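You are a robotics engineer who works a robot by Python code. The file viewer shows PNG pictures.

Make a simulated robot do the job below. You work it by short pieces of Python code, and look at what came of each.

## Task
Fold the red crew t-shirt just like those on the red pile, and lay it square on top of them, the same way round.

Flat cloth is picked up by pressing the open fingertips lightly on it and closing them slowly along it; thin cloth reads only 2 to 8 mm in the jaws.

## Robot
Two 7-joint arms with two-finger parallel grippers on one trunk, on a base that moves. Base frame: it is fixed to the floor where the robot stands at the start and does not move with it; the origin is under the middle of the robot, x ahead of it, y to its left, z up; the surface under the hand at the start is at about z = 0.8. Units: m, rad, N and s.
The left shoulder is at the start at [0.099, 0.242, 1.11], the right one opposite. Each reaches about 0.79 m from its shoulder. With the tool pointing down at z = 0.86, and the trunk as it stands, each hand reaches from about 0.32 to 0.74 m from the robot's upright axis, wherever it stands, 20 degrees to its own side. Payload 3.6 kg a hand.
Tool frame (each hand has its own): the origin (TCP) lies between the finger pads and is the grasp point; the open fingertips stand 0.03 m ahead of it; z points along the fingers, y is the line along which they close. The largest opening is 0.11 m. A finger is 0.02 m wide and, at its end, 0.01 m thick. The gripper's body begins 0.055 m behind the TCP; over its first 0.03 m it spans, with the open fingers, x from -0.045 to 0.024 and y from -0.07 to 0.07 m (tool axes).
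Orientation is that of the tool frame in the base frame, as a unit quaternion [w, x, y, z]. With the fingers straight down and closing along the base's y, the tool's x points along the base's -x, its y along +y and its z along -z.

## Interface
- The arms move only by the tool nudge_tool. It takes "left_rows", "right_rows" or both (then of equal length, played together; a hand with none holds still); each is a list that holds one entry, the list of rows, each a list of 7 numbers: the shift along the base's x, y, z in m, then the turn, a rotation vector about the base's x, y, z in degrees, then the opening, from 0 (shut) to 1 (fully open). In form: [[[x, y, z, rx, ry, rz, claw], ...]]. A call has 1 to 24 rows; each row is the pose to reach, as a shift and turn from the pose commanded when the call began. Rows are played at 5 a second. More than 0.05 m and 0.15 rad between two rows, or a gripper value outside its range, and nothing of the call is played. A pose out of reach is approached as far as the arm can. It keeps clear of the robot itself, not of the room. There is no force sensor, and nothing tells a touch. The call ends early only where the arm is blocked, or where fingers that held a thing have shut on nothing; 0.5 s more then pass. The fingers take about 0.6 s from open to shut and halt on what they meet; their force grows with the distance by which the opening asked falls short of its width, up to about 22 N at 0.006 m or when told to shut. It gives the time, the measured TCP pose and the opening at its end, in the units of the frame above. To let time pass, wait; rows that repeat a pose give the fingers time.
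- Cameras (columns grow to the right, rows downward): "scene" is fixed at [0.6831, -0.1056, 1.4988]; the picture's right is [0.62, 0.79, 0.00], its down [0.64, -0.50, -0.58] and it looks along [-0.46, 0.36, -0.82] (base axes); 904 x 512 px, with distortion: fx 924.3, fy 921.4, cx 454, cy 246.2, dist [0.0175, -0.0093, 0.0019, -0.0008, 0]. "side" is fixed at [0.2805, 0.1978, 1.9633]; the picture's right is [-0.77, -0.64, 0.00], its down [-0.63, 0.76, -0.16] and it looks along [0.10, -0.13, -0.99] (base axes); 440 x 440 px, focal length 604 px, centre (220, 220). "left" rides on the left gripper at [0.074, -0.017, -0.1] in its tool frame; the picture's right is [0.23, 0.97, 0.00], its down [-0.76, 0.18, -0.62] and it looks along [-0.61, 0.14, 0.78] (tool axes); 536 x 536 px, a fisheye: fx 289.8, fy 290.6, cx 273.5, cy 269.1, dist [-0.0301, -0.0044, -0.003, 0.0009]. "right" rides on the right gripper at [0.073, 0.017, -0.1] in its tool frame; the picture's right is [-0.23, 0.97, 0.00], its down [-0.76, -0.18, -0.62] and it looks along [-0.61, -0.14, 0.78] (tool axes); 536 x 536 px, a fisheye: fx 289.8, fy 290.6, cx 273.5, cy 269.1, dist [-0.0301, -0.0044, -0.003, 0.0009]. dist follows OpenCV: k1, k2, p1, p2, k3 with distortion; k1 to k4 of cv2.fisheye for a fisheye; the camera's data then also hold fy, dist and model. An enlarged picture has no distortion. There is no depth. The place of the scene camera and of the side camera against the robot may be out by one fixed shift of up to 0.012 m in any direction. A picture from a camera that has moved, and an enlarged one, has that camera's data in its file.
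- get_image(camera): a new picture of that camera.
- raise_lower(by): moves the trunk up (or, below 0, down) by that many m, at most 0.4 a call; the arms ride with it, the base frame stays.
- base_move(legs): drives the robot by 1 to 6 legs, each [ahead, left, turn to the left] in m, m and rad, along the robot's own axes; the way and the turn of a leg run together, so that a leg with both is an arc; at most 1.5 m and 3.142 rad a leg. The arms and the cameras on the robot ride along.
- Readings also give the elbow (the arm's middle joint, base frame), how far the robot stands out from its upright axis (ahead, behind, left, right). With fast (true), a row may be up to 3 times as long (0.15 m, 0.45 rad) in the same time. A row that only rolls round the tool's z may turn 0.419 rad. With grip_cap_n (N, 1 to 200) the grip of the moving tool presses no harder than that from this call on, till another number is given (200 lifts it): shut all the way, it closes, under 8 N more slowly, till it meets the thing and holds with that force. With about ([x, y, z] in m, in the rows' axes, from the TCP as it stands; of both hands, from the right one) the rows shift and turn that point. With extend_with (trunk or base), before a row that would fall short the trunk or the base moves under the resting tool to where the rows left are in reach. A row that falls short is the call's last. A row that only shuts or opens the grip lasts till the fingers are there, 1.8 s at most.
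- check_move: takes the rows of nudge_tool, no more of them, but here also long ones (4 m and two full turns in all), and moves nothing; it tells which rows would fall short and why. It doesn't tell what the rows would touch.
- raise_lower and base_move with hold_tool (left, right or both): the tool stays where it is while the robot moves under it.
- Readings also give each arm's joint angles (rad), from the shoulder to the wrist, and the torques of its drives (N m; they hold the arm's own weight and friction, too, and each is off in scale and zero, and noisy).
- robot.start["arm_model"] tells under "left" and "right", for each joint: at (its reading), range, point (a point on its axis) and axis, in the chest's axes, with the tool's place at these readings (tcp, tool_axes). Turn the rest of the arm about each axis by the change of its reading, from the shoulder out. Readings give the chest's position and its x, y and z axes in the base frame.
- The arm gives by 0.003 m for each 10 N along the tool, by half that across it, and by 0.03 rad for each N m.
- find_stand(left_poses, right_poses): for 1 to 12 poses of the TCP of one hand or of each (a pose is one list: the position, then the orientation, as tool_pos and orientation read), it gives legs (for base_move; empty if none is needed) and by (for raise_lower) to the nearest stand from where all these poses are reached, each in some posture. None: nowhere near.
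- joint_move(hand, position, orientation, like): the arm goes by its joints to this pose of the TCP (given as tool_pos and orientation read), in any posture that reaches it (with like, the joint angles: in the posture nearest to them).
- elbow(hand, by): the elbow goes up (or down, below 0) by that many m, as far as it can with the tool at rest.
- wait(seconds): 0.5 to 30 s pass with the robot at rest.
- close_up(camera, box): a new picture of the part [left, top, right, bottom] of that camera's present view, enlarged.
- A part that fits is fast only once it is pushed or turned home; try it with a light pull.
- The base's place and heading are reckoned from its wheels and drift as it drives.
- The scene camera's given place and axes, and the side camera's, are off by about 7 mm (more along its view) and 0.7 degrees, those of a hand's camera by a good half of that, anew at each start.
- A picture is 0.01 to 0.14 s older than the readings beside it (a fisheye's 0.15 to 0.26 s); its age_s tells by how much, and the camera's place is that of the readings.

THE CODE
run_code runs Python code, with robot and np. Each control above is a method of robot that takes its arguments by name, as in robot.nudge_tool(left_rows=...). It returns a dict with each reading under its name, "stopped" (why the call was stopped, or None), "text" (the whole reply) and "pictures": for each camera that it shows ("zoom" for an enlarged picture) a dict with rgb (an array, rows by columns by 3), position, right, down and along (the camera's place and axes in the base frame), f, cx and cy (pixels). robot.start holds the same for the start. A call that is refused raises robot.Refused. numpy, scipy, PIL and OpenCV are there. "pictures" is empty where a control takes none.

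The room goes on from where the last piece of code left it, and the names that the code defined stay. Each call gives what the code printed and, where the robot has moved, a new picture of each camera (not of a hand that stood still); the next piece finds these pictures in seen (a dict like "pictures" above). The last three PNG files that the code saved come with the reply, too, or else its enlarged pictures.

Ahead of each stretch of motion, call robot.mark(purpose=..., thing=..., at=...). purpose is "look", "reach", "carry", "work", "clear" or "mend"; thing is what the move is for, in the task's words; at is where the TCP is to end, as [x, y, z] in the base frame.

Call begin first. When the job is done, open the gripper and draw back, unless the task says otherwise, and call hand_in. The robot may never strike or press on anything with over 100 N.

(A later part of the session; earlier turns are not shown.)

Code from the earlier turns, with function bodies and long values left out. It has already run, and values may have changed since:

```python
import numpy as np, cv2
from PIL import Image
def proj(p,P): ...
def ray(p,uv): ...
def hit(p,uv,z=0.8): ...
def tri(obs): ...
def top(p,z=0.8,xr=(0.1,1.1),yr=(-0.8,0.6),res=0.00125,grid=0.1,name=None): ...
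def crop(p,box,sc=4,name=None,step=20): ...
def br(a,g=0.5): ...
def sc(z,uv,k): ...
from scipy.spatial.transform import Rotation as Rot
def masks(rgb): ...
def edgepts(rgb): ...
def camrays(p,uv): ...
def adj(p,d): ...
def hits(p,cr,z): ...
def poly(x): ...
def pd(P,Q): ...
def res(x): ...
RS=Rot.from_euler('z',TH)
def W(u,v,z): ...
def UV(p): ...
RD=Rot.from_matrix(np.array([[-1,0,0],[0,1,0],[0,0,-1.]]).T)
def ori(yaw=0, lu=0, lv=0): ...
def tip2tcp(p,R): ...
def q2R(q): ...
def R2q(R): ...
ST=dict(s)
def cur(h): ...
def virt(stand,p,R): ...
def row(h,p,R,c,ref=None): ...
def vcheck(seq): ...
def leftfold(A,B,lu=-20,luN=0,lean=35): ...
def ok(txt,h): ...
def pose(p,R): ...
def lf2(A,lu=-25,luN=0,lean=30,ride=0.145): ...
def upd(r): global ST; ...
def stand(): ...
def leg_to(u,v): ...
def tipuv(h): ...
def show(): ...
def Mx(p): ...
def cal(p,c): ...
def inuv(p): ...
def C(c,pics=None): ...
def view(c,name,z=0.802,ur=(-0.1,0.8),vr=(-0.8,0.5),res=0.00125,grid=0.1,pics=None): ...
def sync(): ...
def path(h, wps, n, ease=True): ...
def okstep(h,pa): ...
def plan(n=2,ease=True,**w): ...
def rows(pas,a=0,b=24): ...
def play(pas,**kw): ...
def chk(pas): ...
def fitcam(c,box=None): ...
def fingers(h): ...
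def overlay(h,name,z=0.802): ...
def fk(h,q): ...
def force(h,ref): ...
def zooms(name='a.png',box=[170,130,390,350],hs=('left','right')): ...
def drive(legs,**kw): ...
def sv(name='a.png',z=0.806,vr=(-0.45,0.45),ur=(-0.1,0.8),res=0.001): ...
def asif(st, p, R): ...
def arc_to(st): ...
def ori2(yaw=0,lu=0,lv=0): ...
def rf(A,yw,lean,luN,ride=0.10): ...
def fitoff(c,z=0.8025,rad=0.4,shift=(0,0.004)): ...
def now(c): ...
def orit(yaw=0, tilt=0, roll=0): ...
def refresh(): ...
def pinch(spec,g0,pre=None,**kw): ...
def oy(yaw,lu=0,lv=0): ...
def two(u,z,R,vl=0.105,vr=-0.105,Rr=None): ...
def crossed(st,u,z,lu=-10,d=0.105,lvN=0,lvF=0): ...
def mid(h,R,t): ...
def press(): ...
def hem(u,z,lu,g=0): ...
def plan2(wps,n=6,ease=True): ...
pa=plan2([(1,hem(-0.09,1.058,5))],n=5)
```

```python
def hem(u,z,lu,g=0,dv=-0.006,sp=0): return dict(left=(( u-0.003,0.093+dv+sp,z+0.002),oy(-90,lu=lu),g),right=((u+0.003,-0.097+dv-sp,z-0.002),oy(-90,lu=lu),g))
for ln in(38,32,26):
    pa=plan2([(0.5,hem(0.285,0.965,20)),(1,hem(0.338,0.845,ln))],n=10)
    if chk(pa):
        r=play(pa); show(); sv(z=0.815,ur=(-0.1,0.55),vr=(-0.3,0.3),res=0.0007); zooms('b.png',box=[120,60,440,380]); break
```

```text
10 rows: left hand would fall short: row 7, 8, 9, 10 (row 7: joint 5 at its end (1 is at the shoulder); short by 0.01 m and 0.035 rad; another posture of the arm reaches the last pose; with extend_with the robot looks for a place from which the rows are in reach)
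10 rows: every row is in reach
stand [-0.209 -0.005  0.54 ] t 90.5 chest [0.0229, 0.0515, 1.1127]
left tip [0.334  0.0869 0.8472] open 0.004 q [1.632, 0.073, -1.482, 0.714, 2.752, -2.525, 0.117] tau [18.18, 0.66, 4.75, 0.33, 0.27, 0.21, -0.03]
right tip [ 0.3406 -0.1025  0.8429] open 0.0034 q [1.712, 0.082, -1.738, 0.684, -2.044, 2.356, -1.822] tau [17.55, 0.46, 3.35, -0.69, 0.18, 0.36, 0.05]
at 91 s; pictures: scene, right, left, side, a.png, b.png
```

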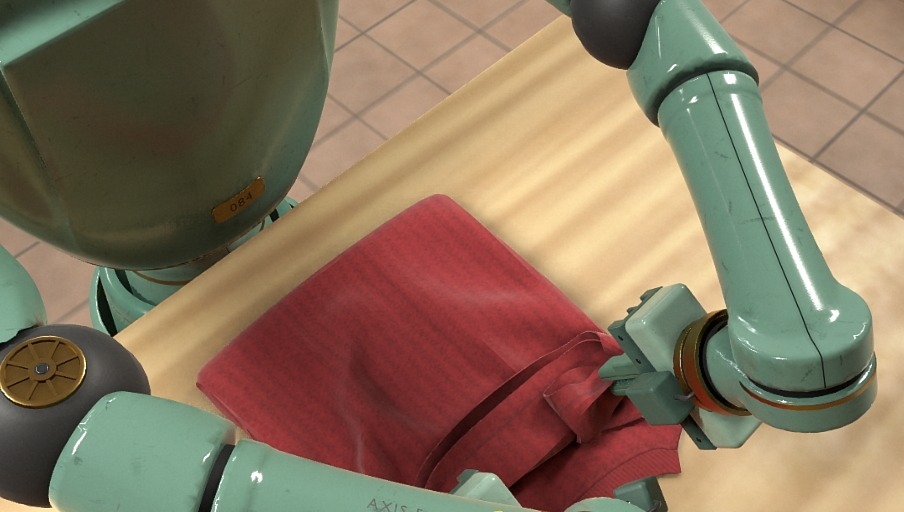

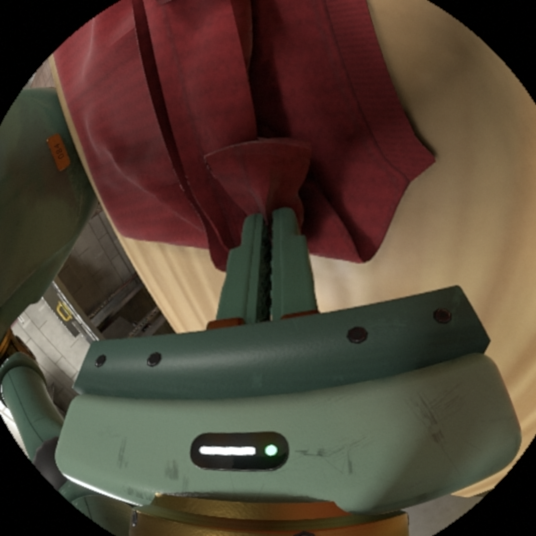

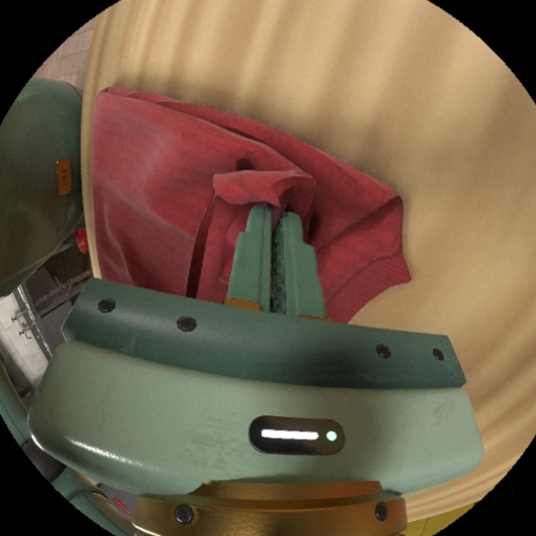

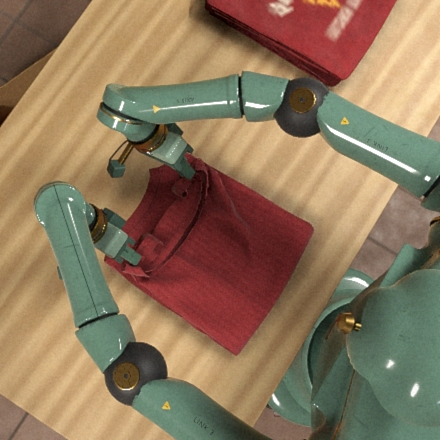

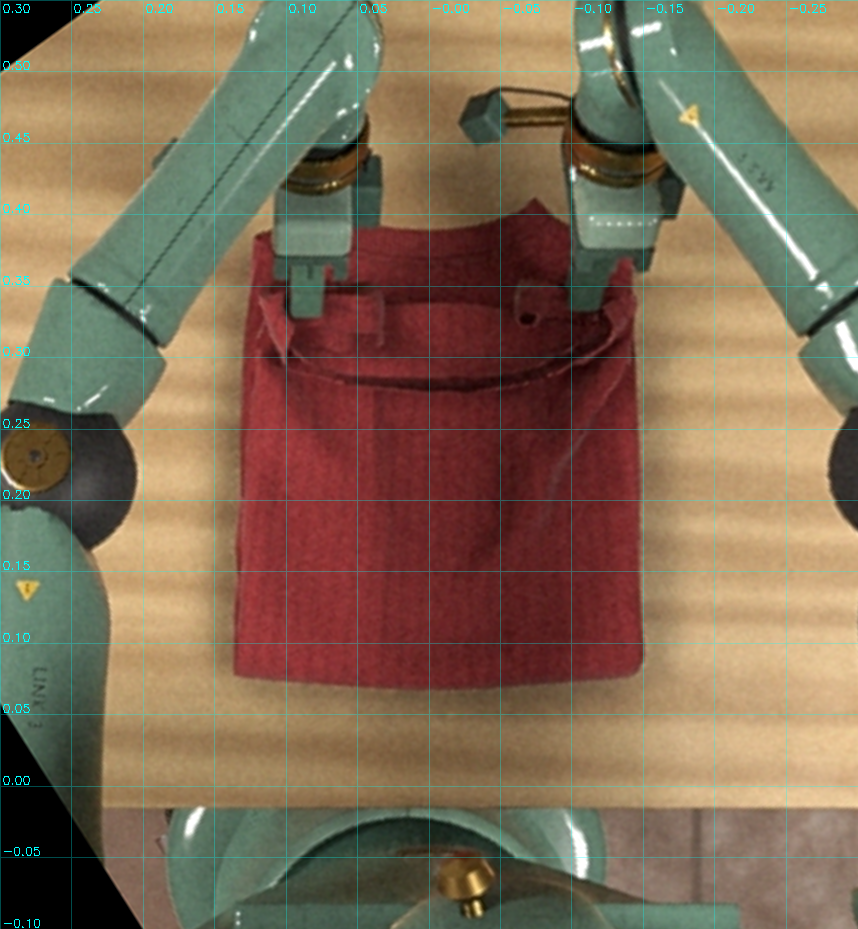

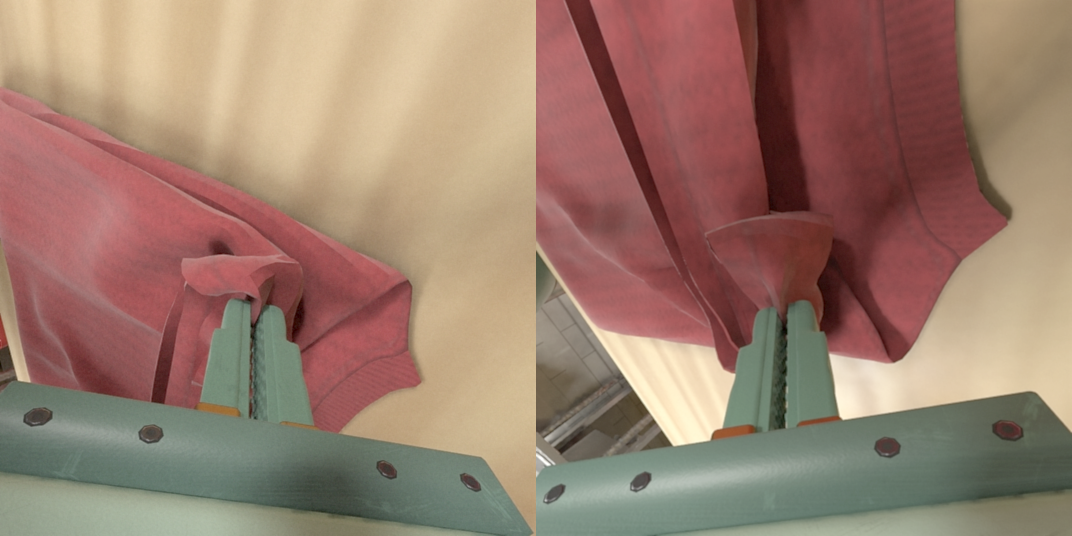

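```python
robot.mark(purpose='work',thing='hem of the red t-shirt, smoothed flat',at=[float(a) for a in W(0.40,0.08,0.86)])
pa=plan2([(0.22,hem(0.341,0.846,30,0.028)),(0.5,hem(0.36,0.885,18,0.03)),(0.8,hem(0.275,0.895,4,0.018,sp=-0.005)),(1,hem(0.25,0.862,0,0.012,sp=-0.008))],n=13,ease=False)
if chk(pa):
    r=play(pa); show(); sv(z=0.83,ur=(-0.1,0.55),vr=(-0.3,0.3),res=0.0007)
    top(now('scene'),z=0.83,xr=(-0.1,0.55),yr=(-0.3,0.3),res=0.0007,grid=0.05,name='b.png')
```

```text
13 rows: every row is in reach
stand [-0.209 -0.005  0.54 ] t 94.4 chest [0.0225, 0.0513, 1.1136]
left tip [0.2459 0.0794 0.8638] open 0.0111 q [1.585, 0.487, -1.412, 1.937, 2.126, -2.079, 0.553] tau [13.55, 0.27, 7.13, 0.17, 0.07, 0.07, -0.13]
right tip [ 0.2523 -0.094   0.8605] open 0.0115 q [1.607, 0.513, -1.447, 1.932, -2.395, 2.04, -0.846] tau [12.93, -0.32, 5.86, 0.44, -0.02, -0.02, 0.03]
at 94 s; pictures: scene, right, left, side, a.png, b.png
```

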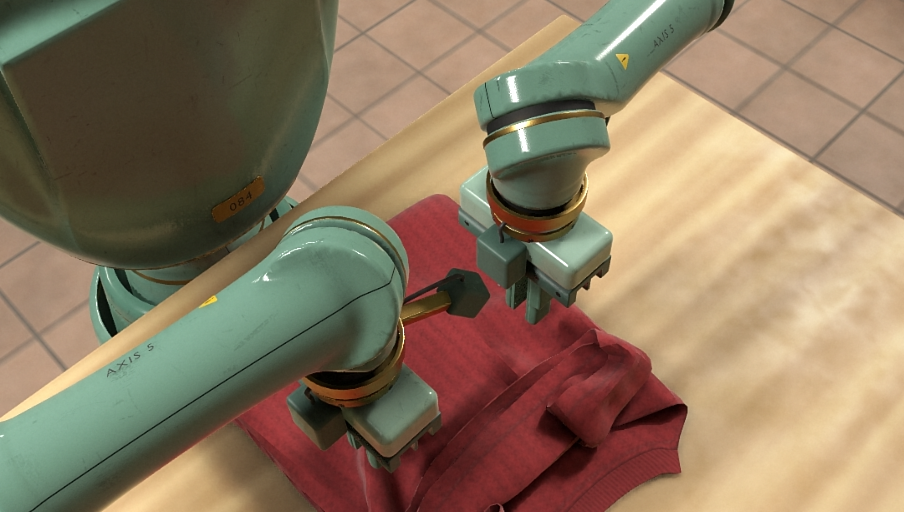

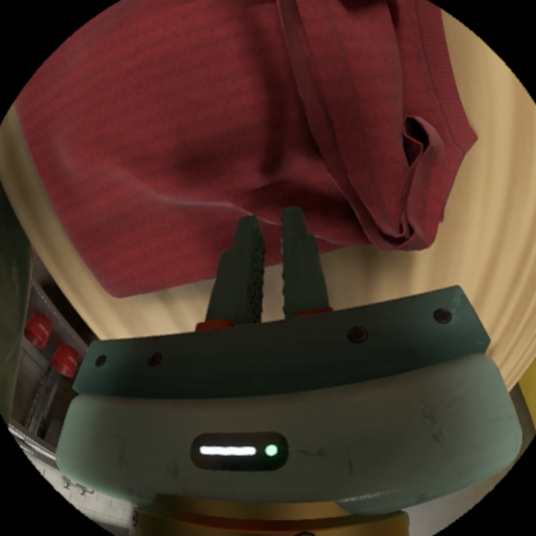

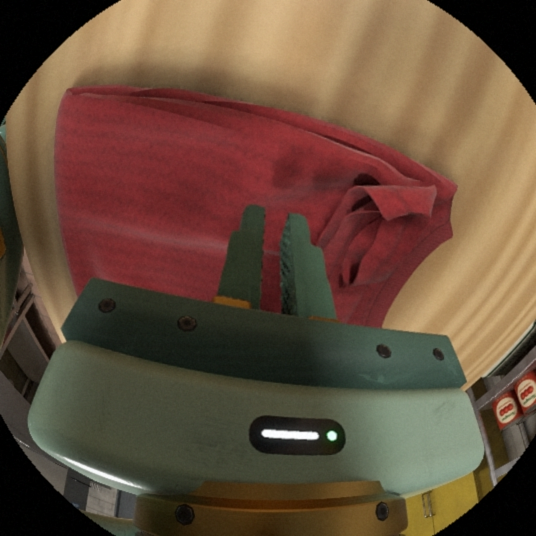

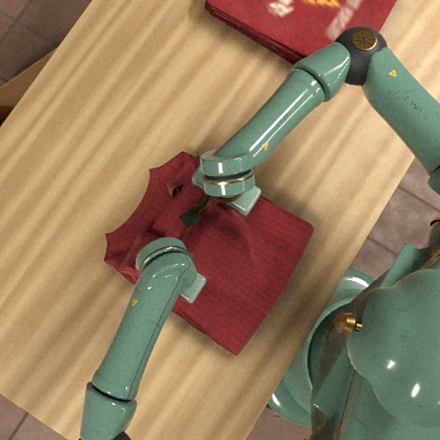

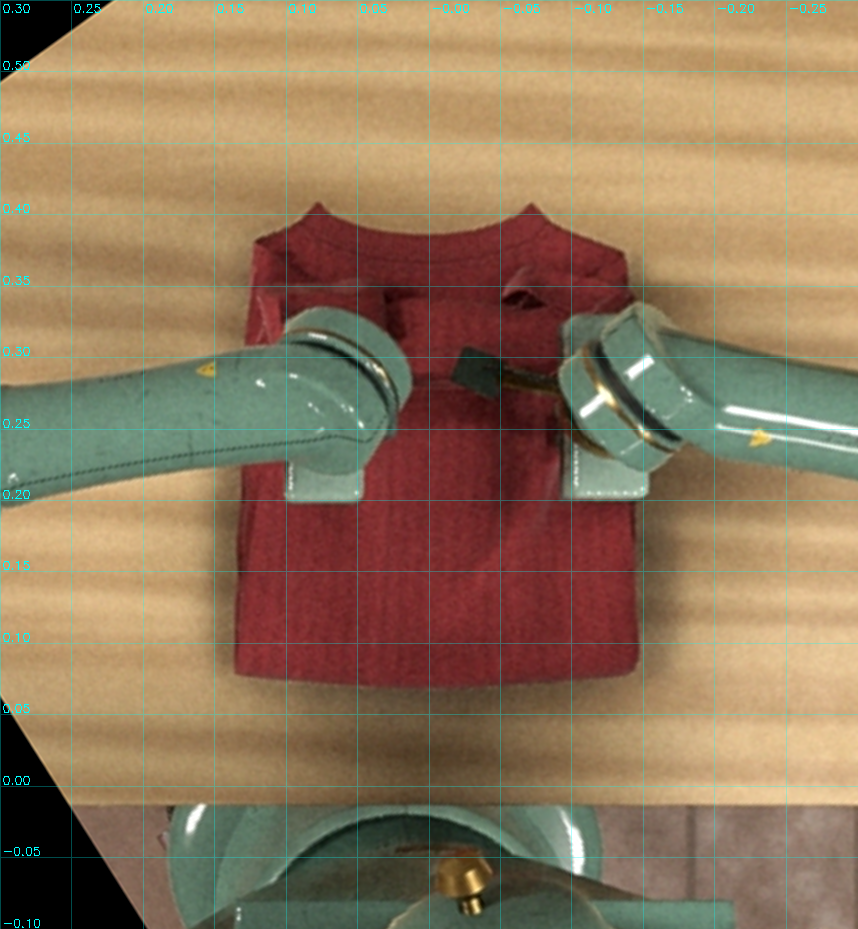

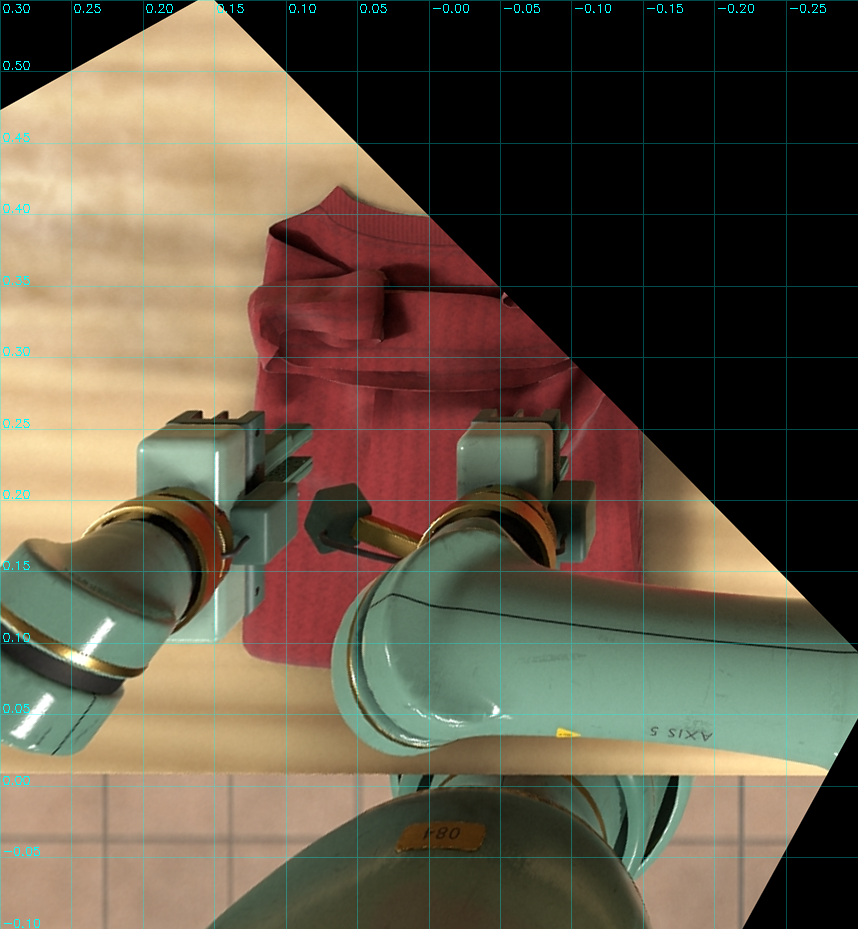

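```python
pa=plan2([(0.2,hem(0.25,0.825,0,0.012,sp=-0.008)),(0.35,hem(0.285,0.823,0,0.012,sp=-0.008)),(0.82,hem(0.395,0.822,-4,0.012,sp=-0.004)),(1,hem(0.425,0.855,-8,0.012,sp=-0.002))],n=18,ease=False)
if chk(pa):
    r=play(pa); show(); sv(z=0.815,ur=(-0.1,0.55),vr=(-0.3,0.3),res=0.0007)
```

```text
18 rows: every row is in reach
stand [-0.209 -0.005  0.54 ] t 98.6 chest [0.0228, 0.0514, 1.1132]
left tip [0.4211 0.0856 0.8565] open 0.0111 q [1.539, 0.262, -1.248, 1.239, 1.806, -2.004, -0.014] tau [16.82, 0.76, 6.26, 1.56, -0.12, 0.14, -0.05]
right tip [ 0.4274 -0.101   0.8531] open 0.0115 q [1.665, 0.309, -1.475, 1.227, -2.388, 1.815, -1.22] tau [17.03, -0.3, 5.41, 0.8, -0.19, -0.21, 0.11]
at 99 s; pictures: scene, right, left, side, a.png
```

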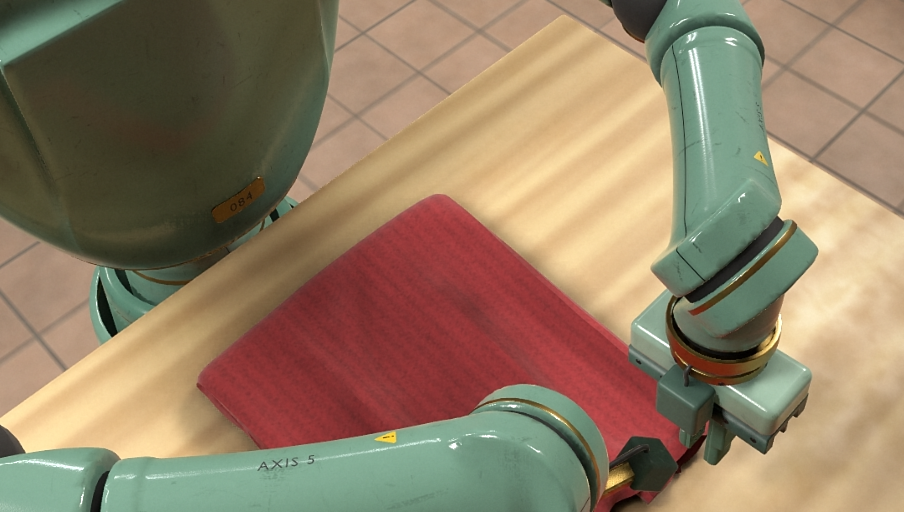

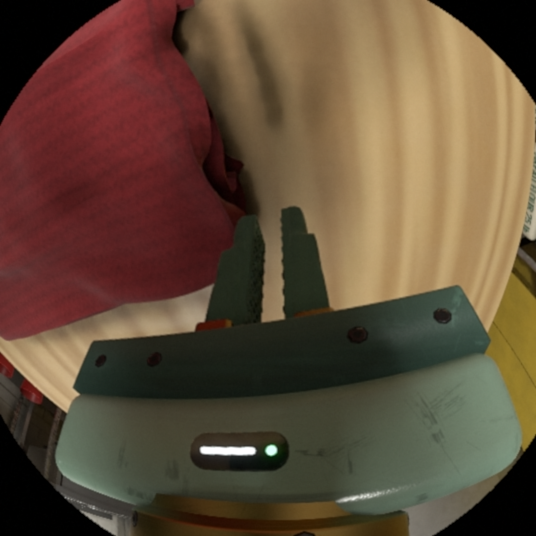

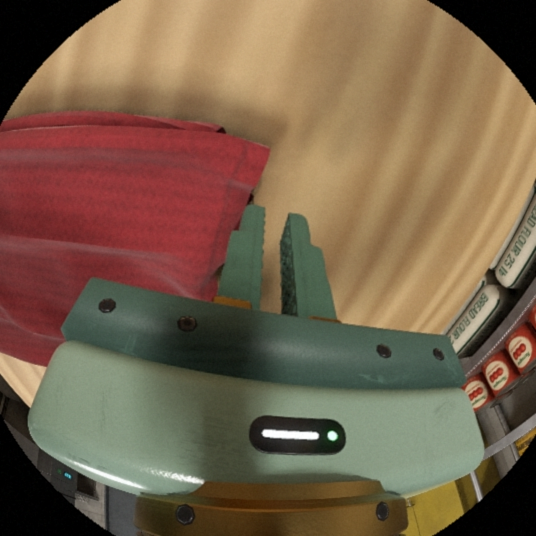

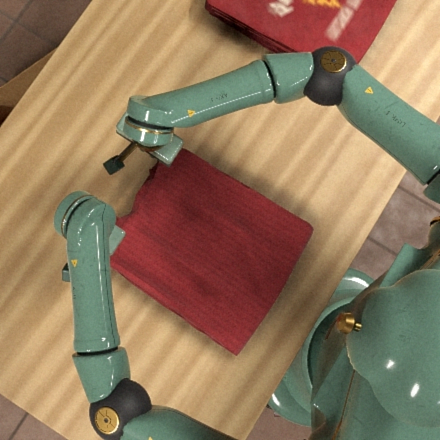

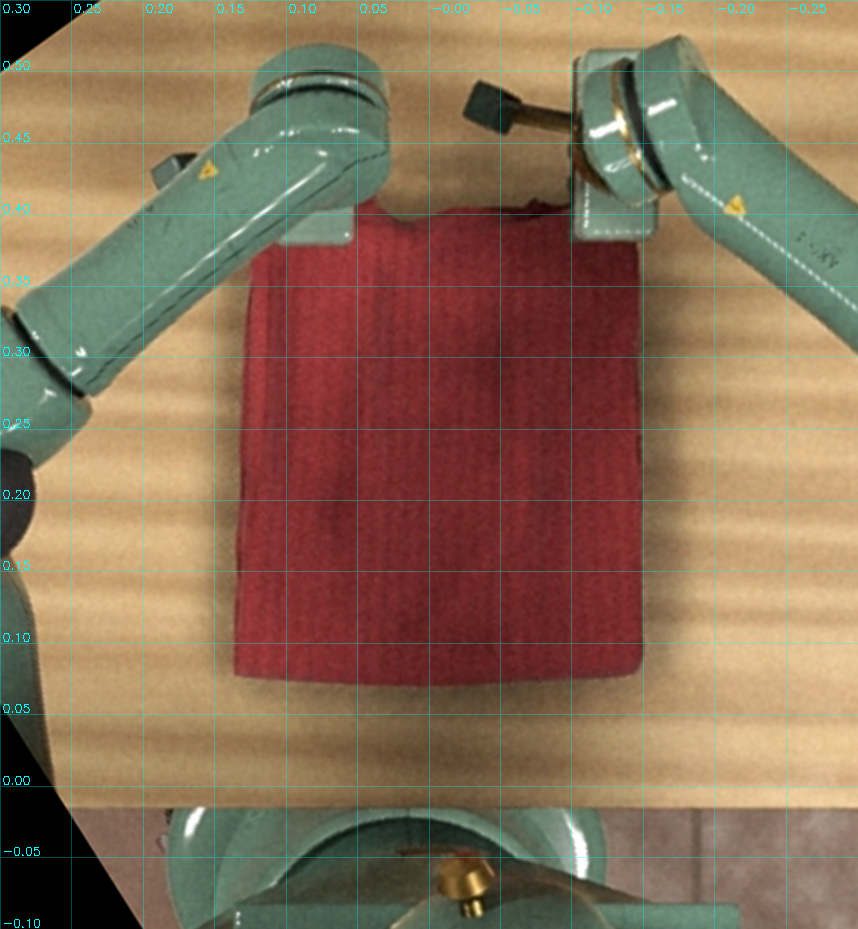

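```python
DH=0.103
def bar(u,v,z,th,lean=0,d=DH,g=0,dzl=0.002,dzr=-0.002):
    # th: turn of the held fold about z (0 at the pick, -180 over the pile); lean about the fold line, + = hands toward +u at the pick
    T=Rot.from_euler('z',th,degrees=True); e=T.apply([0,1,0]); c=np.array([u,v,z]); Q=RS*T*RS.inv()
    return dict(left=(tuple(c-d*e+[0,0,dzl]),Q*oy(90,lu=lean),g),right=(tuple(c+d*e+[0,0,dzr]),Q*oy(-90,lu=lean),g))
def inrobot(st,x,y):
    h=np.radians(st[2]); return st[0]+x*np.cos(h)-y*np.sin(h),st[1]+x*np.sin(h)+y*np.cos(h)
def short(t): return ' | '.join(l.split(';')[0][:130] for l in t.split('\n'))
for st in[(-0.21,-0.42,62),(-0.21,-0.42,70),(-0.21,-0.46,62),(-0.21,-0.46,70),(-0.21,-0.38,62),(-0.21,-0.42,55),(-0.21,-0.50,68)]:
    pre=(st,dict(left=(inrobot(st,0.45,0.1)+(0.92,),oy(st[2]-35)),right=(inrobot(st,0.6,-0.12)+(0.92,),oy(st[2]-125))))
    seq=[pre,(st,bar(0.099,-0.007,0.90,0)),(st,bar(0.099,-0.007,0.81,0)),(st,bar(0.095,-0.007,0.92,-5)),(st,bar(0.08,0.0,1.05,-18)),(st,bar(0.07,0.0,1.19,-40))]
    print(st,short(vcheck(seq)['text']))
```

```text
(-0.21, -0.42, 62) left hand would fall short: row 3, 6 (row 3: the arm would meet the other arm | right hand would fall short: row 6 (row 6: the arm would meet the other arm
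(-0.21, -0.42, 70) left hand would fall short: row 6 (row 6: joint 5 at its end (1 is at the shoulder)
(-0.21, -0.46, 62) left hand would fall short: row 2, 3, 6 (row 2: the arm would meet the other arm | right hand would fall short: row 2, 3, 5, 6 (row 2: the arm would meet the other arm
(-0.21, -0.46, 70) left hand would fall short: row 3, 6 (row 3: the arm would meet the other arm | right hand would fall short: row 6 (row 6: the arm is stretched
(-0.21, -0.38, 62) left hand would fall short: row 6 (row 6: joint 5 at its end (1 is at the shoulder)
(-0.21, -0.42, 55) left hand would fall short: row 2, 3, 5, 6 (row 2: the arm would meet the other arm | right hand would fall short: row 2, 3, 5, 6 (row 2: the arm would meet the other arm
(-0.21, -0.5, 68) left hand would fall short: row 2, 6 (row 2: the arm would meet the other arm | right hand would fall short: row 2, 5, 6 (row 2: the arm would meet the other arm
at 99 s; pictures: scene, side
```

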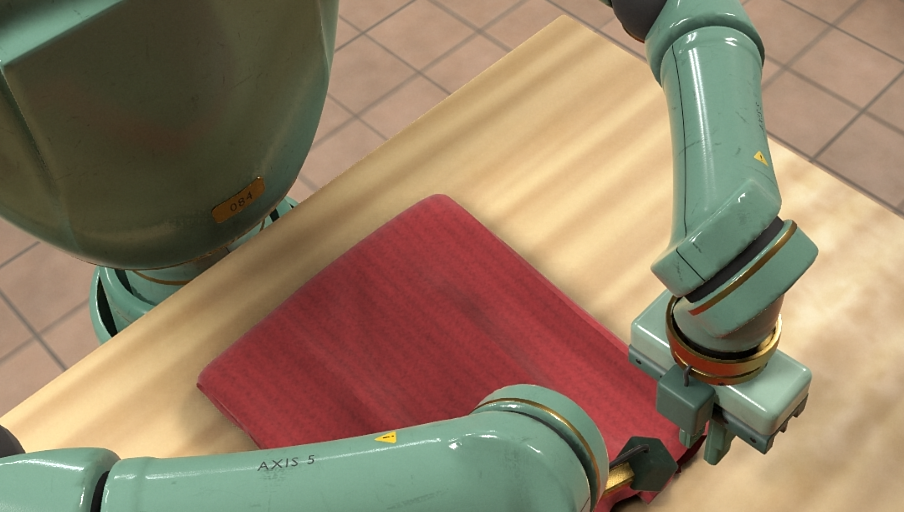

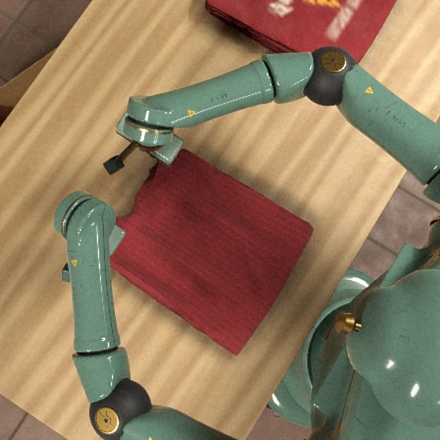

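```python
def pickseq(st):
    pre=(st,dict(left=(inrobot(st,0.45,0.1)+(0.92,),oy(st[2]-35)),right=(inrobot(st,0.6,-0.12)+(0.92,),oy(st[2]-125))))
    return [pre,(st,bar(0.099,-0.007,0.90,0)),(st,bar(0.099,-0.007,0.81,0)),(st,bar(0.095,-0.007,0.92,-5))]
PV=-0.552
for st in[(-0.21,-0.39,68),(-0.21,-0.37,66)]:
  for l1,l2 in[(15,30),(25,42)]:
    F=(-0.24,PV,0)
    seq=pickseq(st)+[(st,bar(0.085,0.01,1.05,-15,l1/2)),(st,bar(0.07,0.04,1.17,-35,l1)),(st,bar(0.04,0.08,1.21,-70,l2)),(st,bar(*inrobot(st,0.6,0),1.235,st[2]-180,55))]
    print(st,l1,short(vcheck(seq)['text']))
for ur,le in[(-0.24,35),(-0.26,42)]:
    F=(ur,PV,0)
    seq=[(F,dict(left=((0.3,PV+0.12,1.0),oy(-90,lu=-20)),right=((0.3,PV-0.15,1.0),oy(-180,lu=-20)))),(F,bar(0.36,PV,1.235,-180,55)),(F,bar(0.56,PV,1.235,-180,70)),(F,bar(0.56,PV,1.18,-180,68)),(F,bar(0.45,PV,1.11,-180,58)),(F,bar(0.30,PV,0.97,-180,48)),(F,bar(0.18,PV,0.875,-180,le)),(F,bar(0.14,PV,0.90,-180,le-15))]
    print(F,le,short(vcheck(seq)['text']))
```

```text
(-0.21, -0.39, 68) 15 left hand would fall short: row 6, 7, 8 (row 6: joint 5 at its end (1 is at the shoulder) | right hand would fall short: row 8 (row 8: the arm would meet the other arm
(-0.21, -0.39, 68) 25 left hand would fall short: row 5, 6, 7, 8 (row 5: joint 5 at its end (1 is at the shoulder) | right hand would fall short: row 8 (row 8: the arm would meet the other arm
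(-0.21, -0.37, 66) 15 left hand would fall short: row 6, 7, 8 (row 6: joint 5 at its end (1 is at the shoulder) | right hand would fall short: row 8 (row 8: the arm would meet the other arm
(-0.21, -0.37, 66) 25 left hand would fall short: row 5, 6, 7, 8 (row 5: joint 5 at its end (1 is at the shoulder) | right hand would fall short: row 8 (row 8: the arm would meet the other arm
(-0.24, -0.552, 0) 35 right hand would fall short: row 7 (row 7: joint 4, 5, 7 at its end (1 is at the shoulder)
(-0.26, -0.552, 0) 42 left hand would fall short: row 8 (row 8: joint 4 at its end (1 is at the shoulder) | right hand would fall short: row 7, 8 (row 7: joint 5, 7 at its end (1 is at the shoulder)
at 99 s; pictures: scene, side
```

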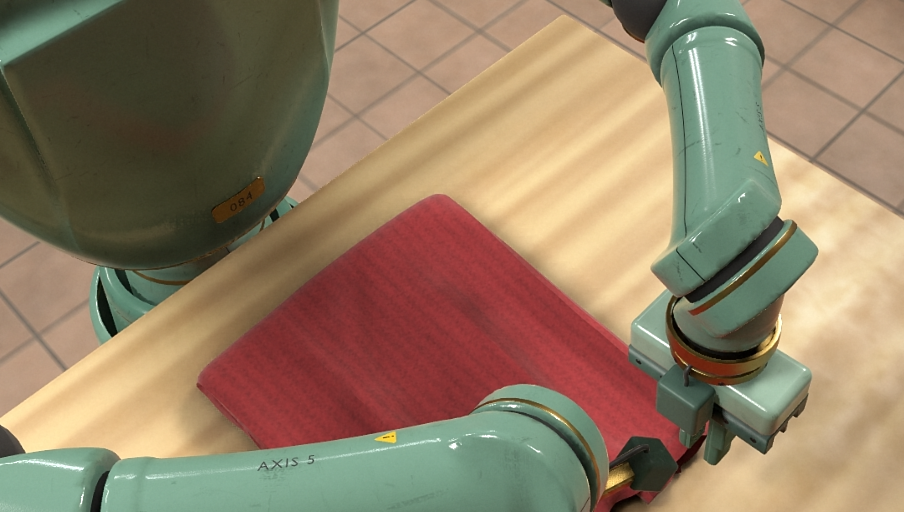

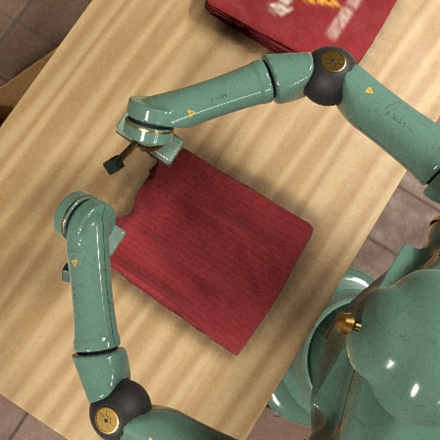

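```python
def bar2(u,v,z,th,lL,lR,**k):
    a=bar(u,v,z,th,lL,**k); a['right']=bar(u,v,z,th,lR,**k)['right']; return a
st=(-0.21,-0.39,68)
def rb(x,y,z,th,lL,lR): return (st,bar2(*inrobot(st,x,y),z,th,lL,lR))
print('pick centre in robot frame',Rot.from_euler('z',-68,degrees=True).apply([0.309,0.383,0]))
opts=[
 [rb(0.49,-0.12,1.05,-12,-15,10),rb(0.52,-0.09,1.17,-30,-22,20),rb(0.57,-0.03,1.21,-65,-5,30),rb(0.62,0,1.235,-95,25,45),rb(0.62,0,1.235,-112,45,50)],
 [rb(0.49,-0.12,1.05,-12,-15,10),rb(0.52,-0.09,1.17,-30,-30,20),rb(0.58,-0.06,1.20,-60,-15,30),rb(0.62,-0.05,1.22,-90,10,40),rb(0.62,0,1.235,-112,40,45)],
 [rb(0.49,-0.13,1.05,-12,-10,5),rb(0.53,-0.11,1.17,-30,-15,15),rb(0.58,-0.08,1.19,-60,-5,25),rb(0.60,-0.05,1.19,-90,10,30),rb(0.60,0,1.20,-112,35,35)],
]
for o_ in opts: print(short(vcheck(pickseq(st)+o_)['text']))
```

```text
pick centre in robot frame [ 0.47086485 -0.14302549  0.        ]
left hand would fall short: row 7, 8, 9 (row 7: joint 5 at its end (1 is at the shoulder)
left hand would fall short: row 7, 8, 9 (row 7: joint 5 at its end (1 is at the shoulder)
left hand would fall short: row 7, 8, 9 (row 7: joint 5 at its end (1 is at the shoulder)
at 99 s; pictures: scene, side
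```

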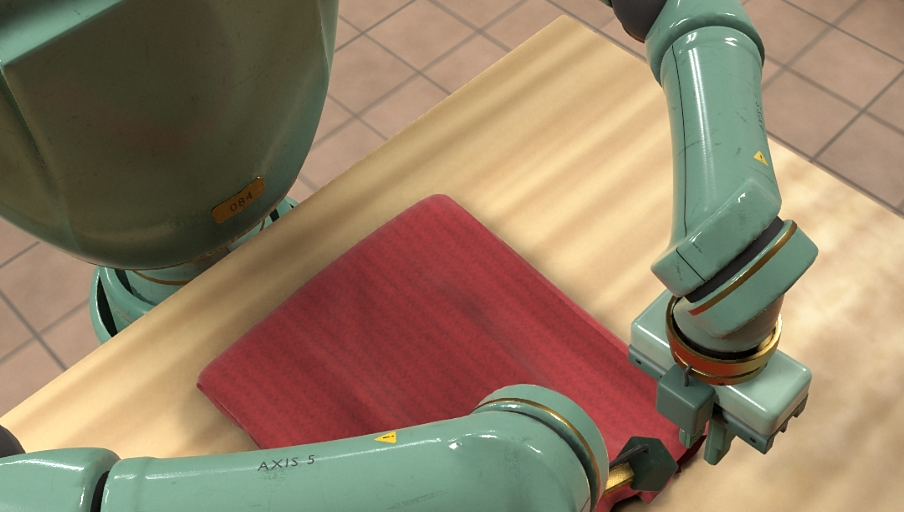

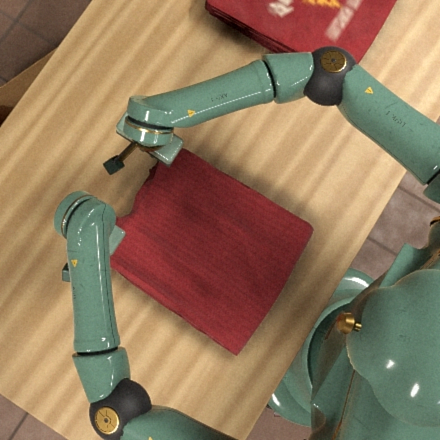

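```python
def bar3(u,v,z,th,lL=0,lR=0,oL=0,oR=0,d=DH,g=0,dzl=0.002,dzr=-0.002):
    T=Rot.from_euler('z',th,degrees=True); e=T.apply([0,1,0]); c=np.array([u,v,z]); Q=RS*T*RS.inv()
    def one(yaw,l,o): return Q*RS*Rot.from_euler('y',l,degrees=True)*Rot.from_euler('x',-o,degrees=True)*Rot.from_euler('z',yaw,degrees=True)*RD
    return dict(left=(tuple(c-d*e+[0,0,dzl]),one(90,lL,-oL),g),right=(tuple(c+d*e+[0,0,dzr]),one(-90,lR,oR),g))
def rb(x,y,z,th,*a): return (st,bar3(*inrobot(st,x,y),z,th,*a))
opts=[
 [rb(0.49,-0.12,1.05,-12,-10,10,8),rb(0.53,-0.09,1.17,-30,-15,20,18),rb(0.58,-0.03,1.20,-65,5,30,25),rb(0.62,0,1.21,-95,30,45,20),rb(0.63,0,1.235,-112,50,52,10)],
 [rb(0.49,-0.12,1.05,-12,-10,10,8),rb(0.54,-0.09,1.17,-30,-15,20,22),rb(0.60,-0.05,1.19,-65,10,30,32),rb(0.64,0,1.20,-95,35,45,25),rb(0.66,0,1.235,-112,55,55,12)],
 [rb(0.49,-0.12,1.05,-12,-10,10,8),rb(0.54,-0.09,1.17,-30,-15,20,15),rb(0.60,-0.05,1.18,-65,10,30,18),rb(0.64,0,1.19,-95,35,45,12),rb(0.66,0,1.235,-112,55,55,5)],
]
for o_ in opts: print(vcheck(pickseq(st)+o_)['text'])
```

```text
every row is in reach
every row is in reach
every row is in reach
at 99 s; pictures: scene, side
```

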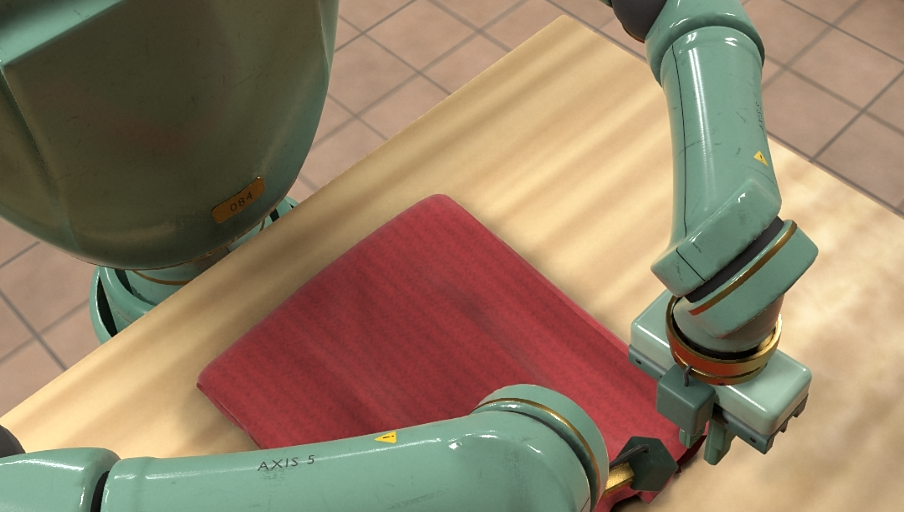

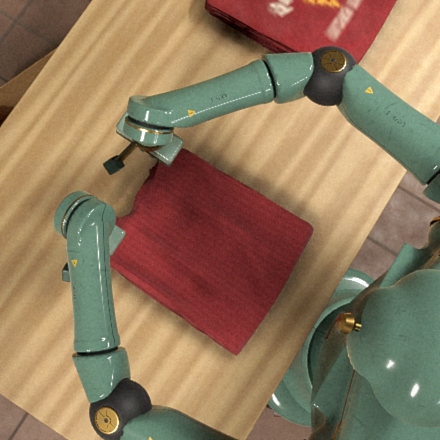

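```python
PK=(-0.21,-0.39,68)
b=bar3(0.099,-0.007,0.90,0)
pl,Rl=asif(PK,b['left'][0],b['left'][1]); pr,Rr=asif(PK,b['right'][0],b['right'][1]); print(pl,pr)
pa=plan(n=14,left=[(0.5,(0.24,0.06,0.915),mid('left',Rl,0.55),0.028),(1,pl,Rl,0.036)],right=[(0.5,(0.40,-0.11,0.905),mid('right',Rr,0.6),0.028),(1,pr,Rr,0.036)])
robot.mark(purpose='reach',thing='corners of the folded red t-shirt, at its fold',at=[float(a) for a in W(0.099,0.096,0.84)])
if chk(pa):
    r=play(pa); show()
    if not r['stopped']:
        r=drive([arc_to(PK)]); show(); sv(z=0.815,ur=(-0.1,0.55),vr=(-0.3,0.3),res=0.0007)
```

```text
(np.float64(0.1680062452398716), np.float64(-0.18263129395205271), np.float64(0.9019999999999998)) (np.float64(0.3582704646831217), np.float64(-0.1036659420586382), np.float64(0.8979999999999998))
20 rows: every row is in reach
stand [-0.209 -0.004  0.54 ] t 103.1 chest [0.0225, 0.0514, 1.1141]
left tip [ 0.1669 -0.1826  0.9024] open 0.0351 q [1.984, -0.351, -1.7, 1.37, 2.306, -1.703, 2.594] tau [12.7, 3.06, 7.13, -1.75, -0.02, 0.2, -0.12]
right tip [ 0.3571 -0.1034  0.8974] open 0.0347 q [1.655, 0.394, -1.339, 1.478, -2.468, 2.152, -0.079] tau [15.73, 0.24, 6.01, 0.46, -0.08, 0.01, 0.01]
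stand [-0.211 -0.391 67.691] t 106.3 chest [0.007, -0.2638, 1.1139]
left tip [ 0.0975 -0.1146  0.9019] open 0.0351 q [1.984, -0.347, -1.7, 1.375, 2.302, -1.7, 2.594] tau [12.38, 2.36, 6.99, -2.21, 0.08, 0.11, -0.08]
right tip [0.0984 0.0919 0.8983] open 0.0347 q [1.656, 0.393, -1.339, 1.475, -2.468, 2.154, -0.08] tau [15.3, 0.68, 5.75, 0.71, -0.09, -0.06, 0.06]
at 106 s; pictures: scene, right, left, side, a.png
```

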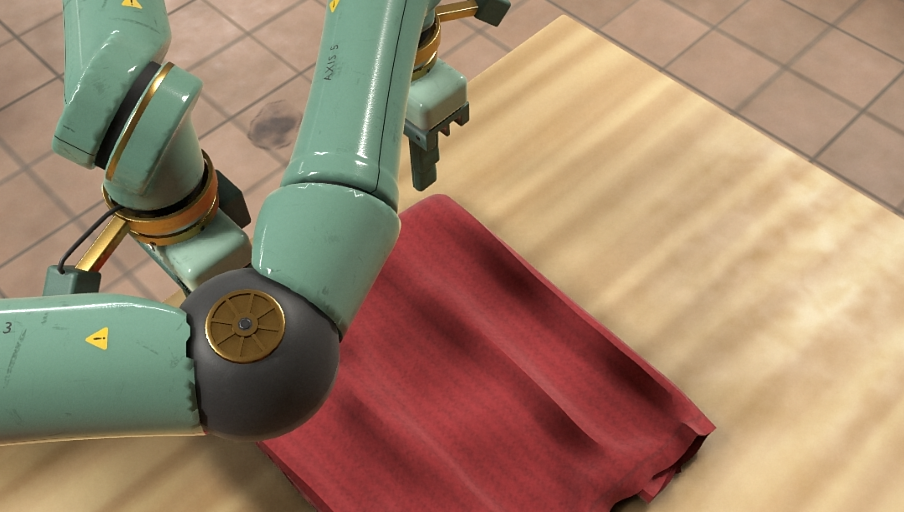

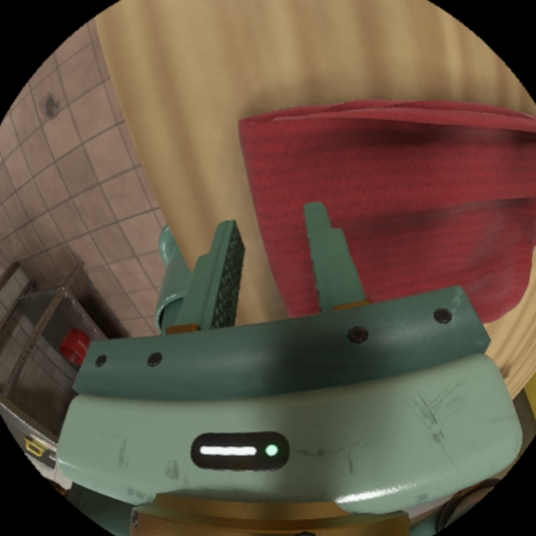

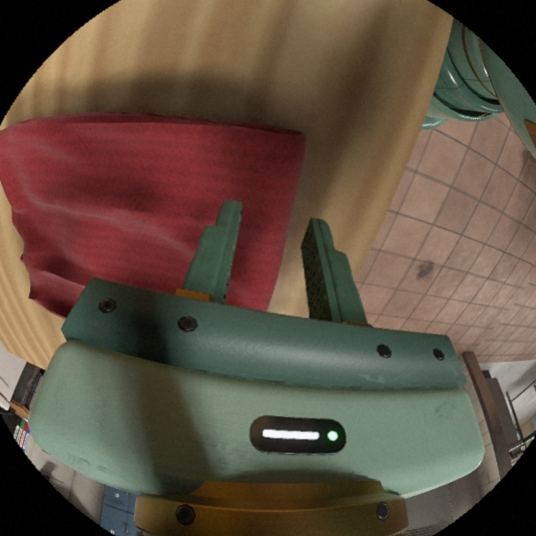

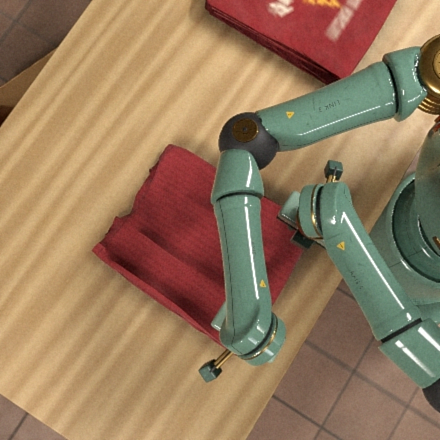

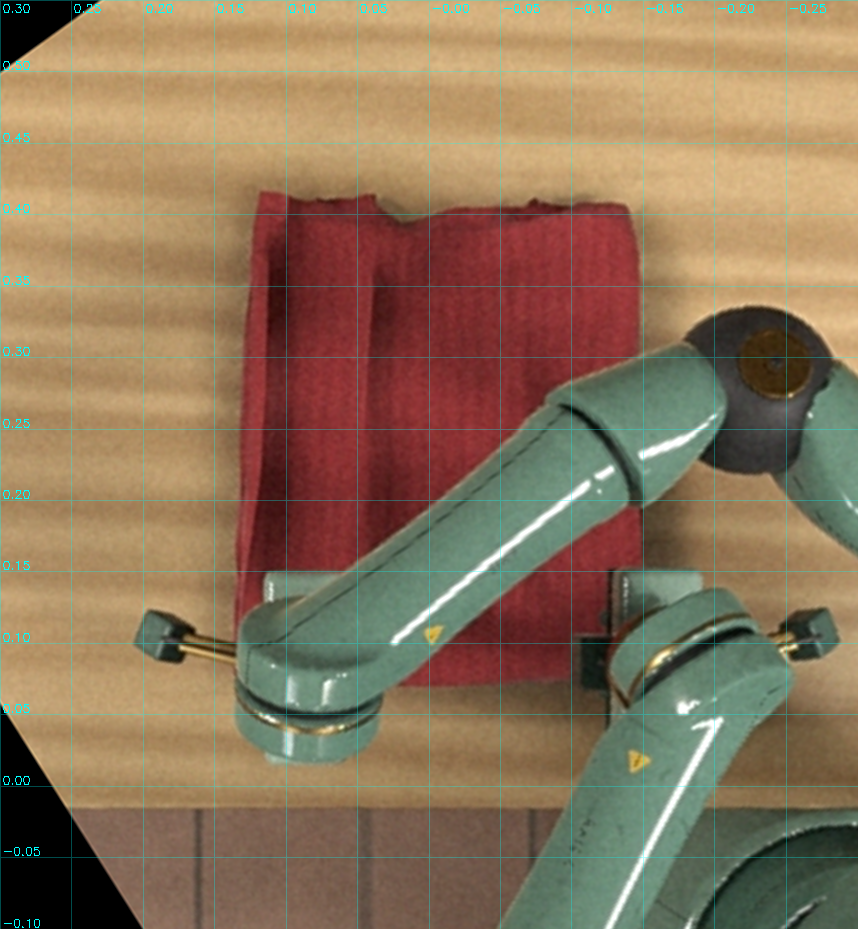

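```python
L=now('left');R_=now('right');S=now('scene')
for z in(0.812,0.82):
    print(z,'L',[hit(L,uv,z).round(4) for uv in[(305,134),(296,200),(272,300)]],'R',[hit(R_,uv,z).round(4) for uv in[(238,120),(250,190),(287,312)]])
print('table edge L',hit(L,(420,130),0.80).round(4),hit(L,(375,245),0.80).round(4),'R',hit(R_,(122,115),0.80).round(4),hit(R_,(160,220),0.80).round(4))
a=top(L,z=0.814,xr=(0.0,0.2),yr=(-0.18,0.18),res=0.0004,grid=0.05);b=top(R_,z=0.814,xr=(0.0,0.2),yr=(-0.18,0.18),res=0.0004,grid=0.05)
Image.fromarray(np.vstack([a,b])).save('a.png')
```

```text
0.812 L [array([ 0.0786, -0.1461,  0.812 ]), array([ 0.0707, -0.0897,  0.812 ]), array([0.0644, 0.0275, 0.812 ])] R [array([0.0839, 0.1403, 0.812 ]), array([0.0777, 0.0824, 0.812 ]), array([ 0.0785, -0.0613,  0.812 ])]
0.82 L [array([ 0.0799, -0.1476,  0.82  ]), array([ 0.0723, -0.0932,  0.82  ]), array([0.0662, 0.0198, 0.82  ])] R [array([0.0851, 0.1413, 0.82  ]), array([0.0791, 0.0854, 0.82  ]), array([ 0.0799, -0.053 ,  0.82  ])]
table edge L [-0.0177 -0.181   0.8   ] [-0.0224 -0.0576  0.8   ] R [-0.0106  0.1782  0.8   ] [-0.0154  0.0718  0.8   ]
at 106 s; pictures: a.png
```

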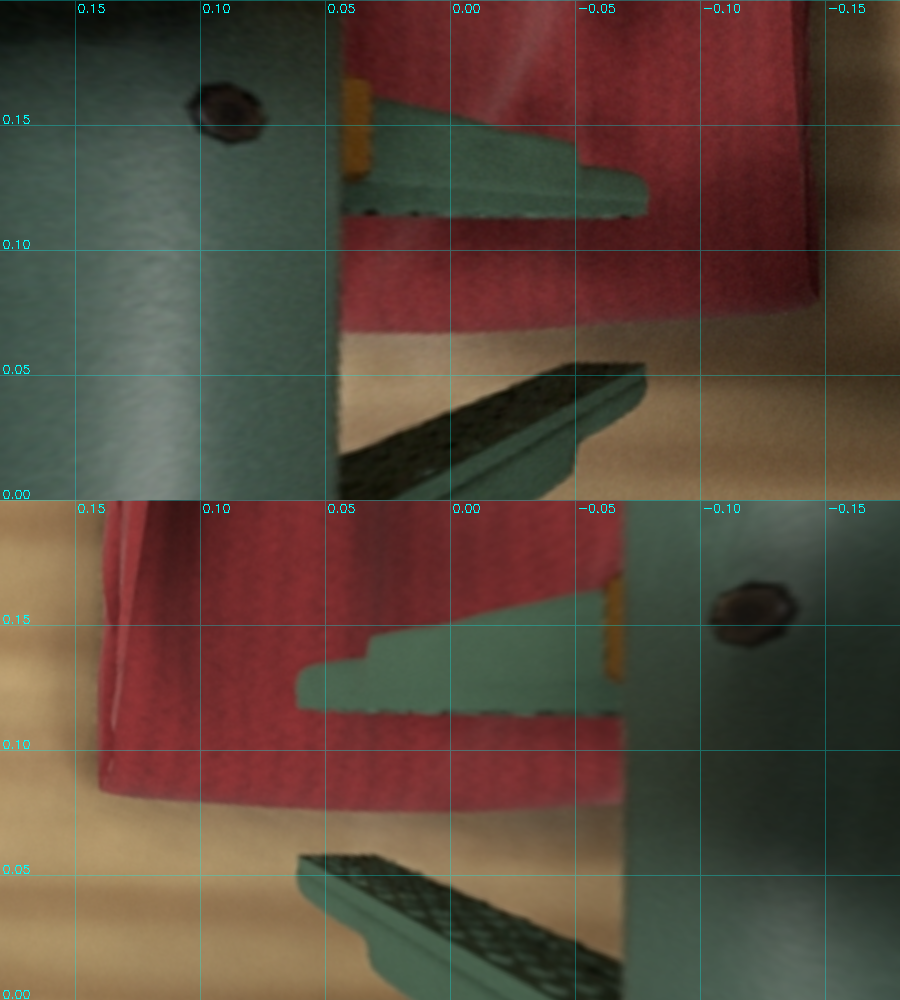

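```python
REF=dict(ST)
pa=plan(n=7,left=[(0.55,(0.098,-0.111,0.84),oy(90),0.036),(1,(0.098,-0.111,0.810),oy(90),0.036)],right=[(0.55,(0.104,0.102,0.838),oy(-90),0.036),(1,(0.104,0.102,0.8085),oy(-90),0.036)])
if chk(pa):
    r=play(pa); show(); print([force(h,REF) for h in('left','right')],press()); zooms()
```

```text
7 rows: every row is in reach
stand [-0.211 -0.391 67.691] t 108.1 chest [0.0064, -0.2644, 1.1144]
left tip [ 0.0978 -0.1111  0.8128] open 0.0352 q [1.799, -0.37, -1.836, 1.33, 2.101, -1.566, 2.543] tau [10.65, 0.03, 4.89, -1.24, 0.19, 0.14, -0.07]
right tip [0.1039 0.1021 0.8106] open 0.0347 q [1.496, 0.361, -1.363, 1.374, -2.512, 1.965, -0.054] tau [13.13, -0.28, 4.21, 0.87, -0.05, -0.04, 0.05]
[array([0.3, 1.1, 7. ]), array([ 1. , -0.3,  4.7])] {'left': 0.0028, 'right': 0.0021}
at 108 s; pictures: scene, right, left, side, a.png
```

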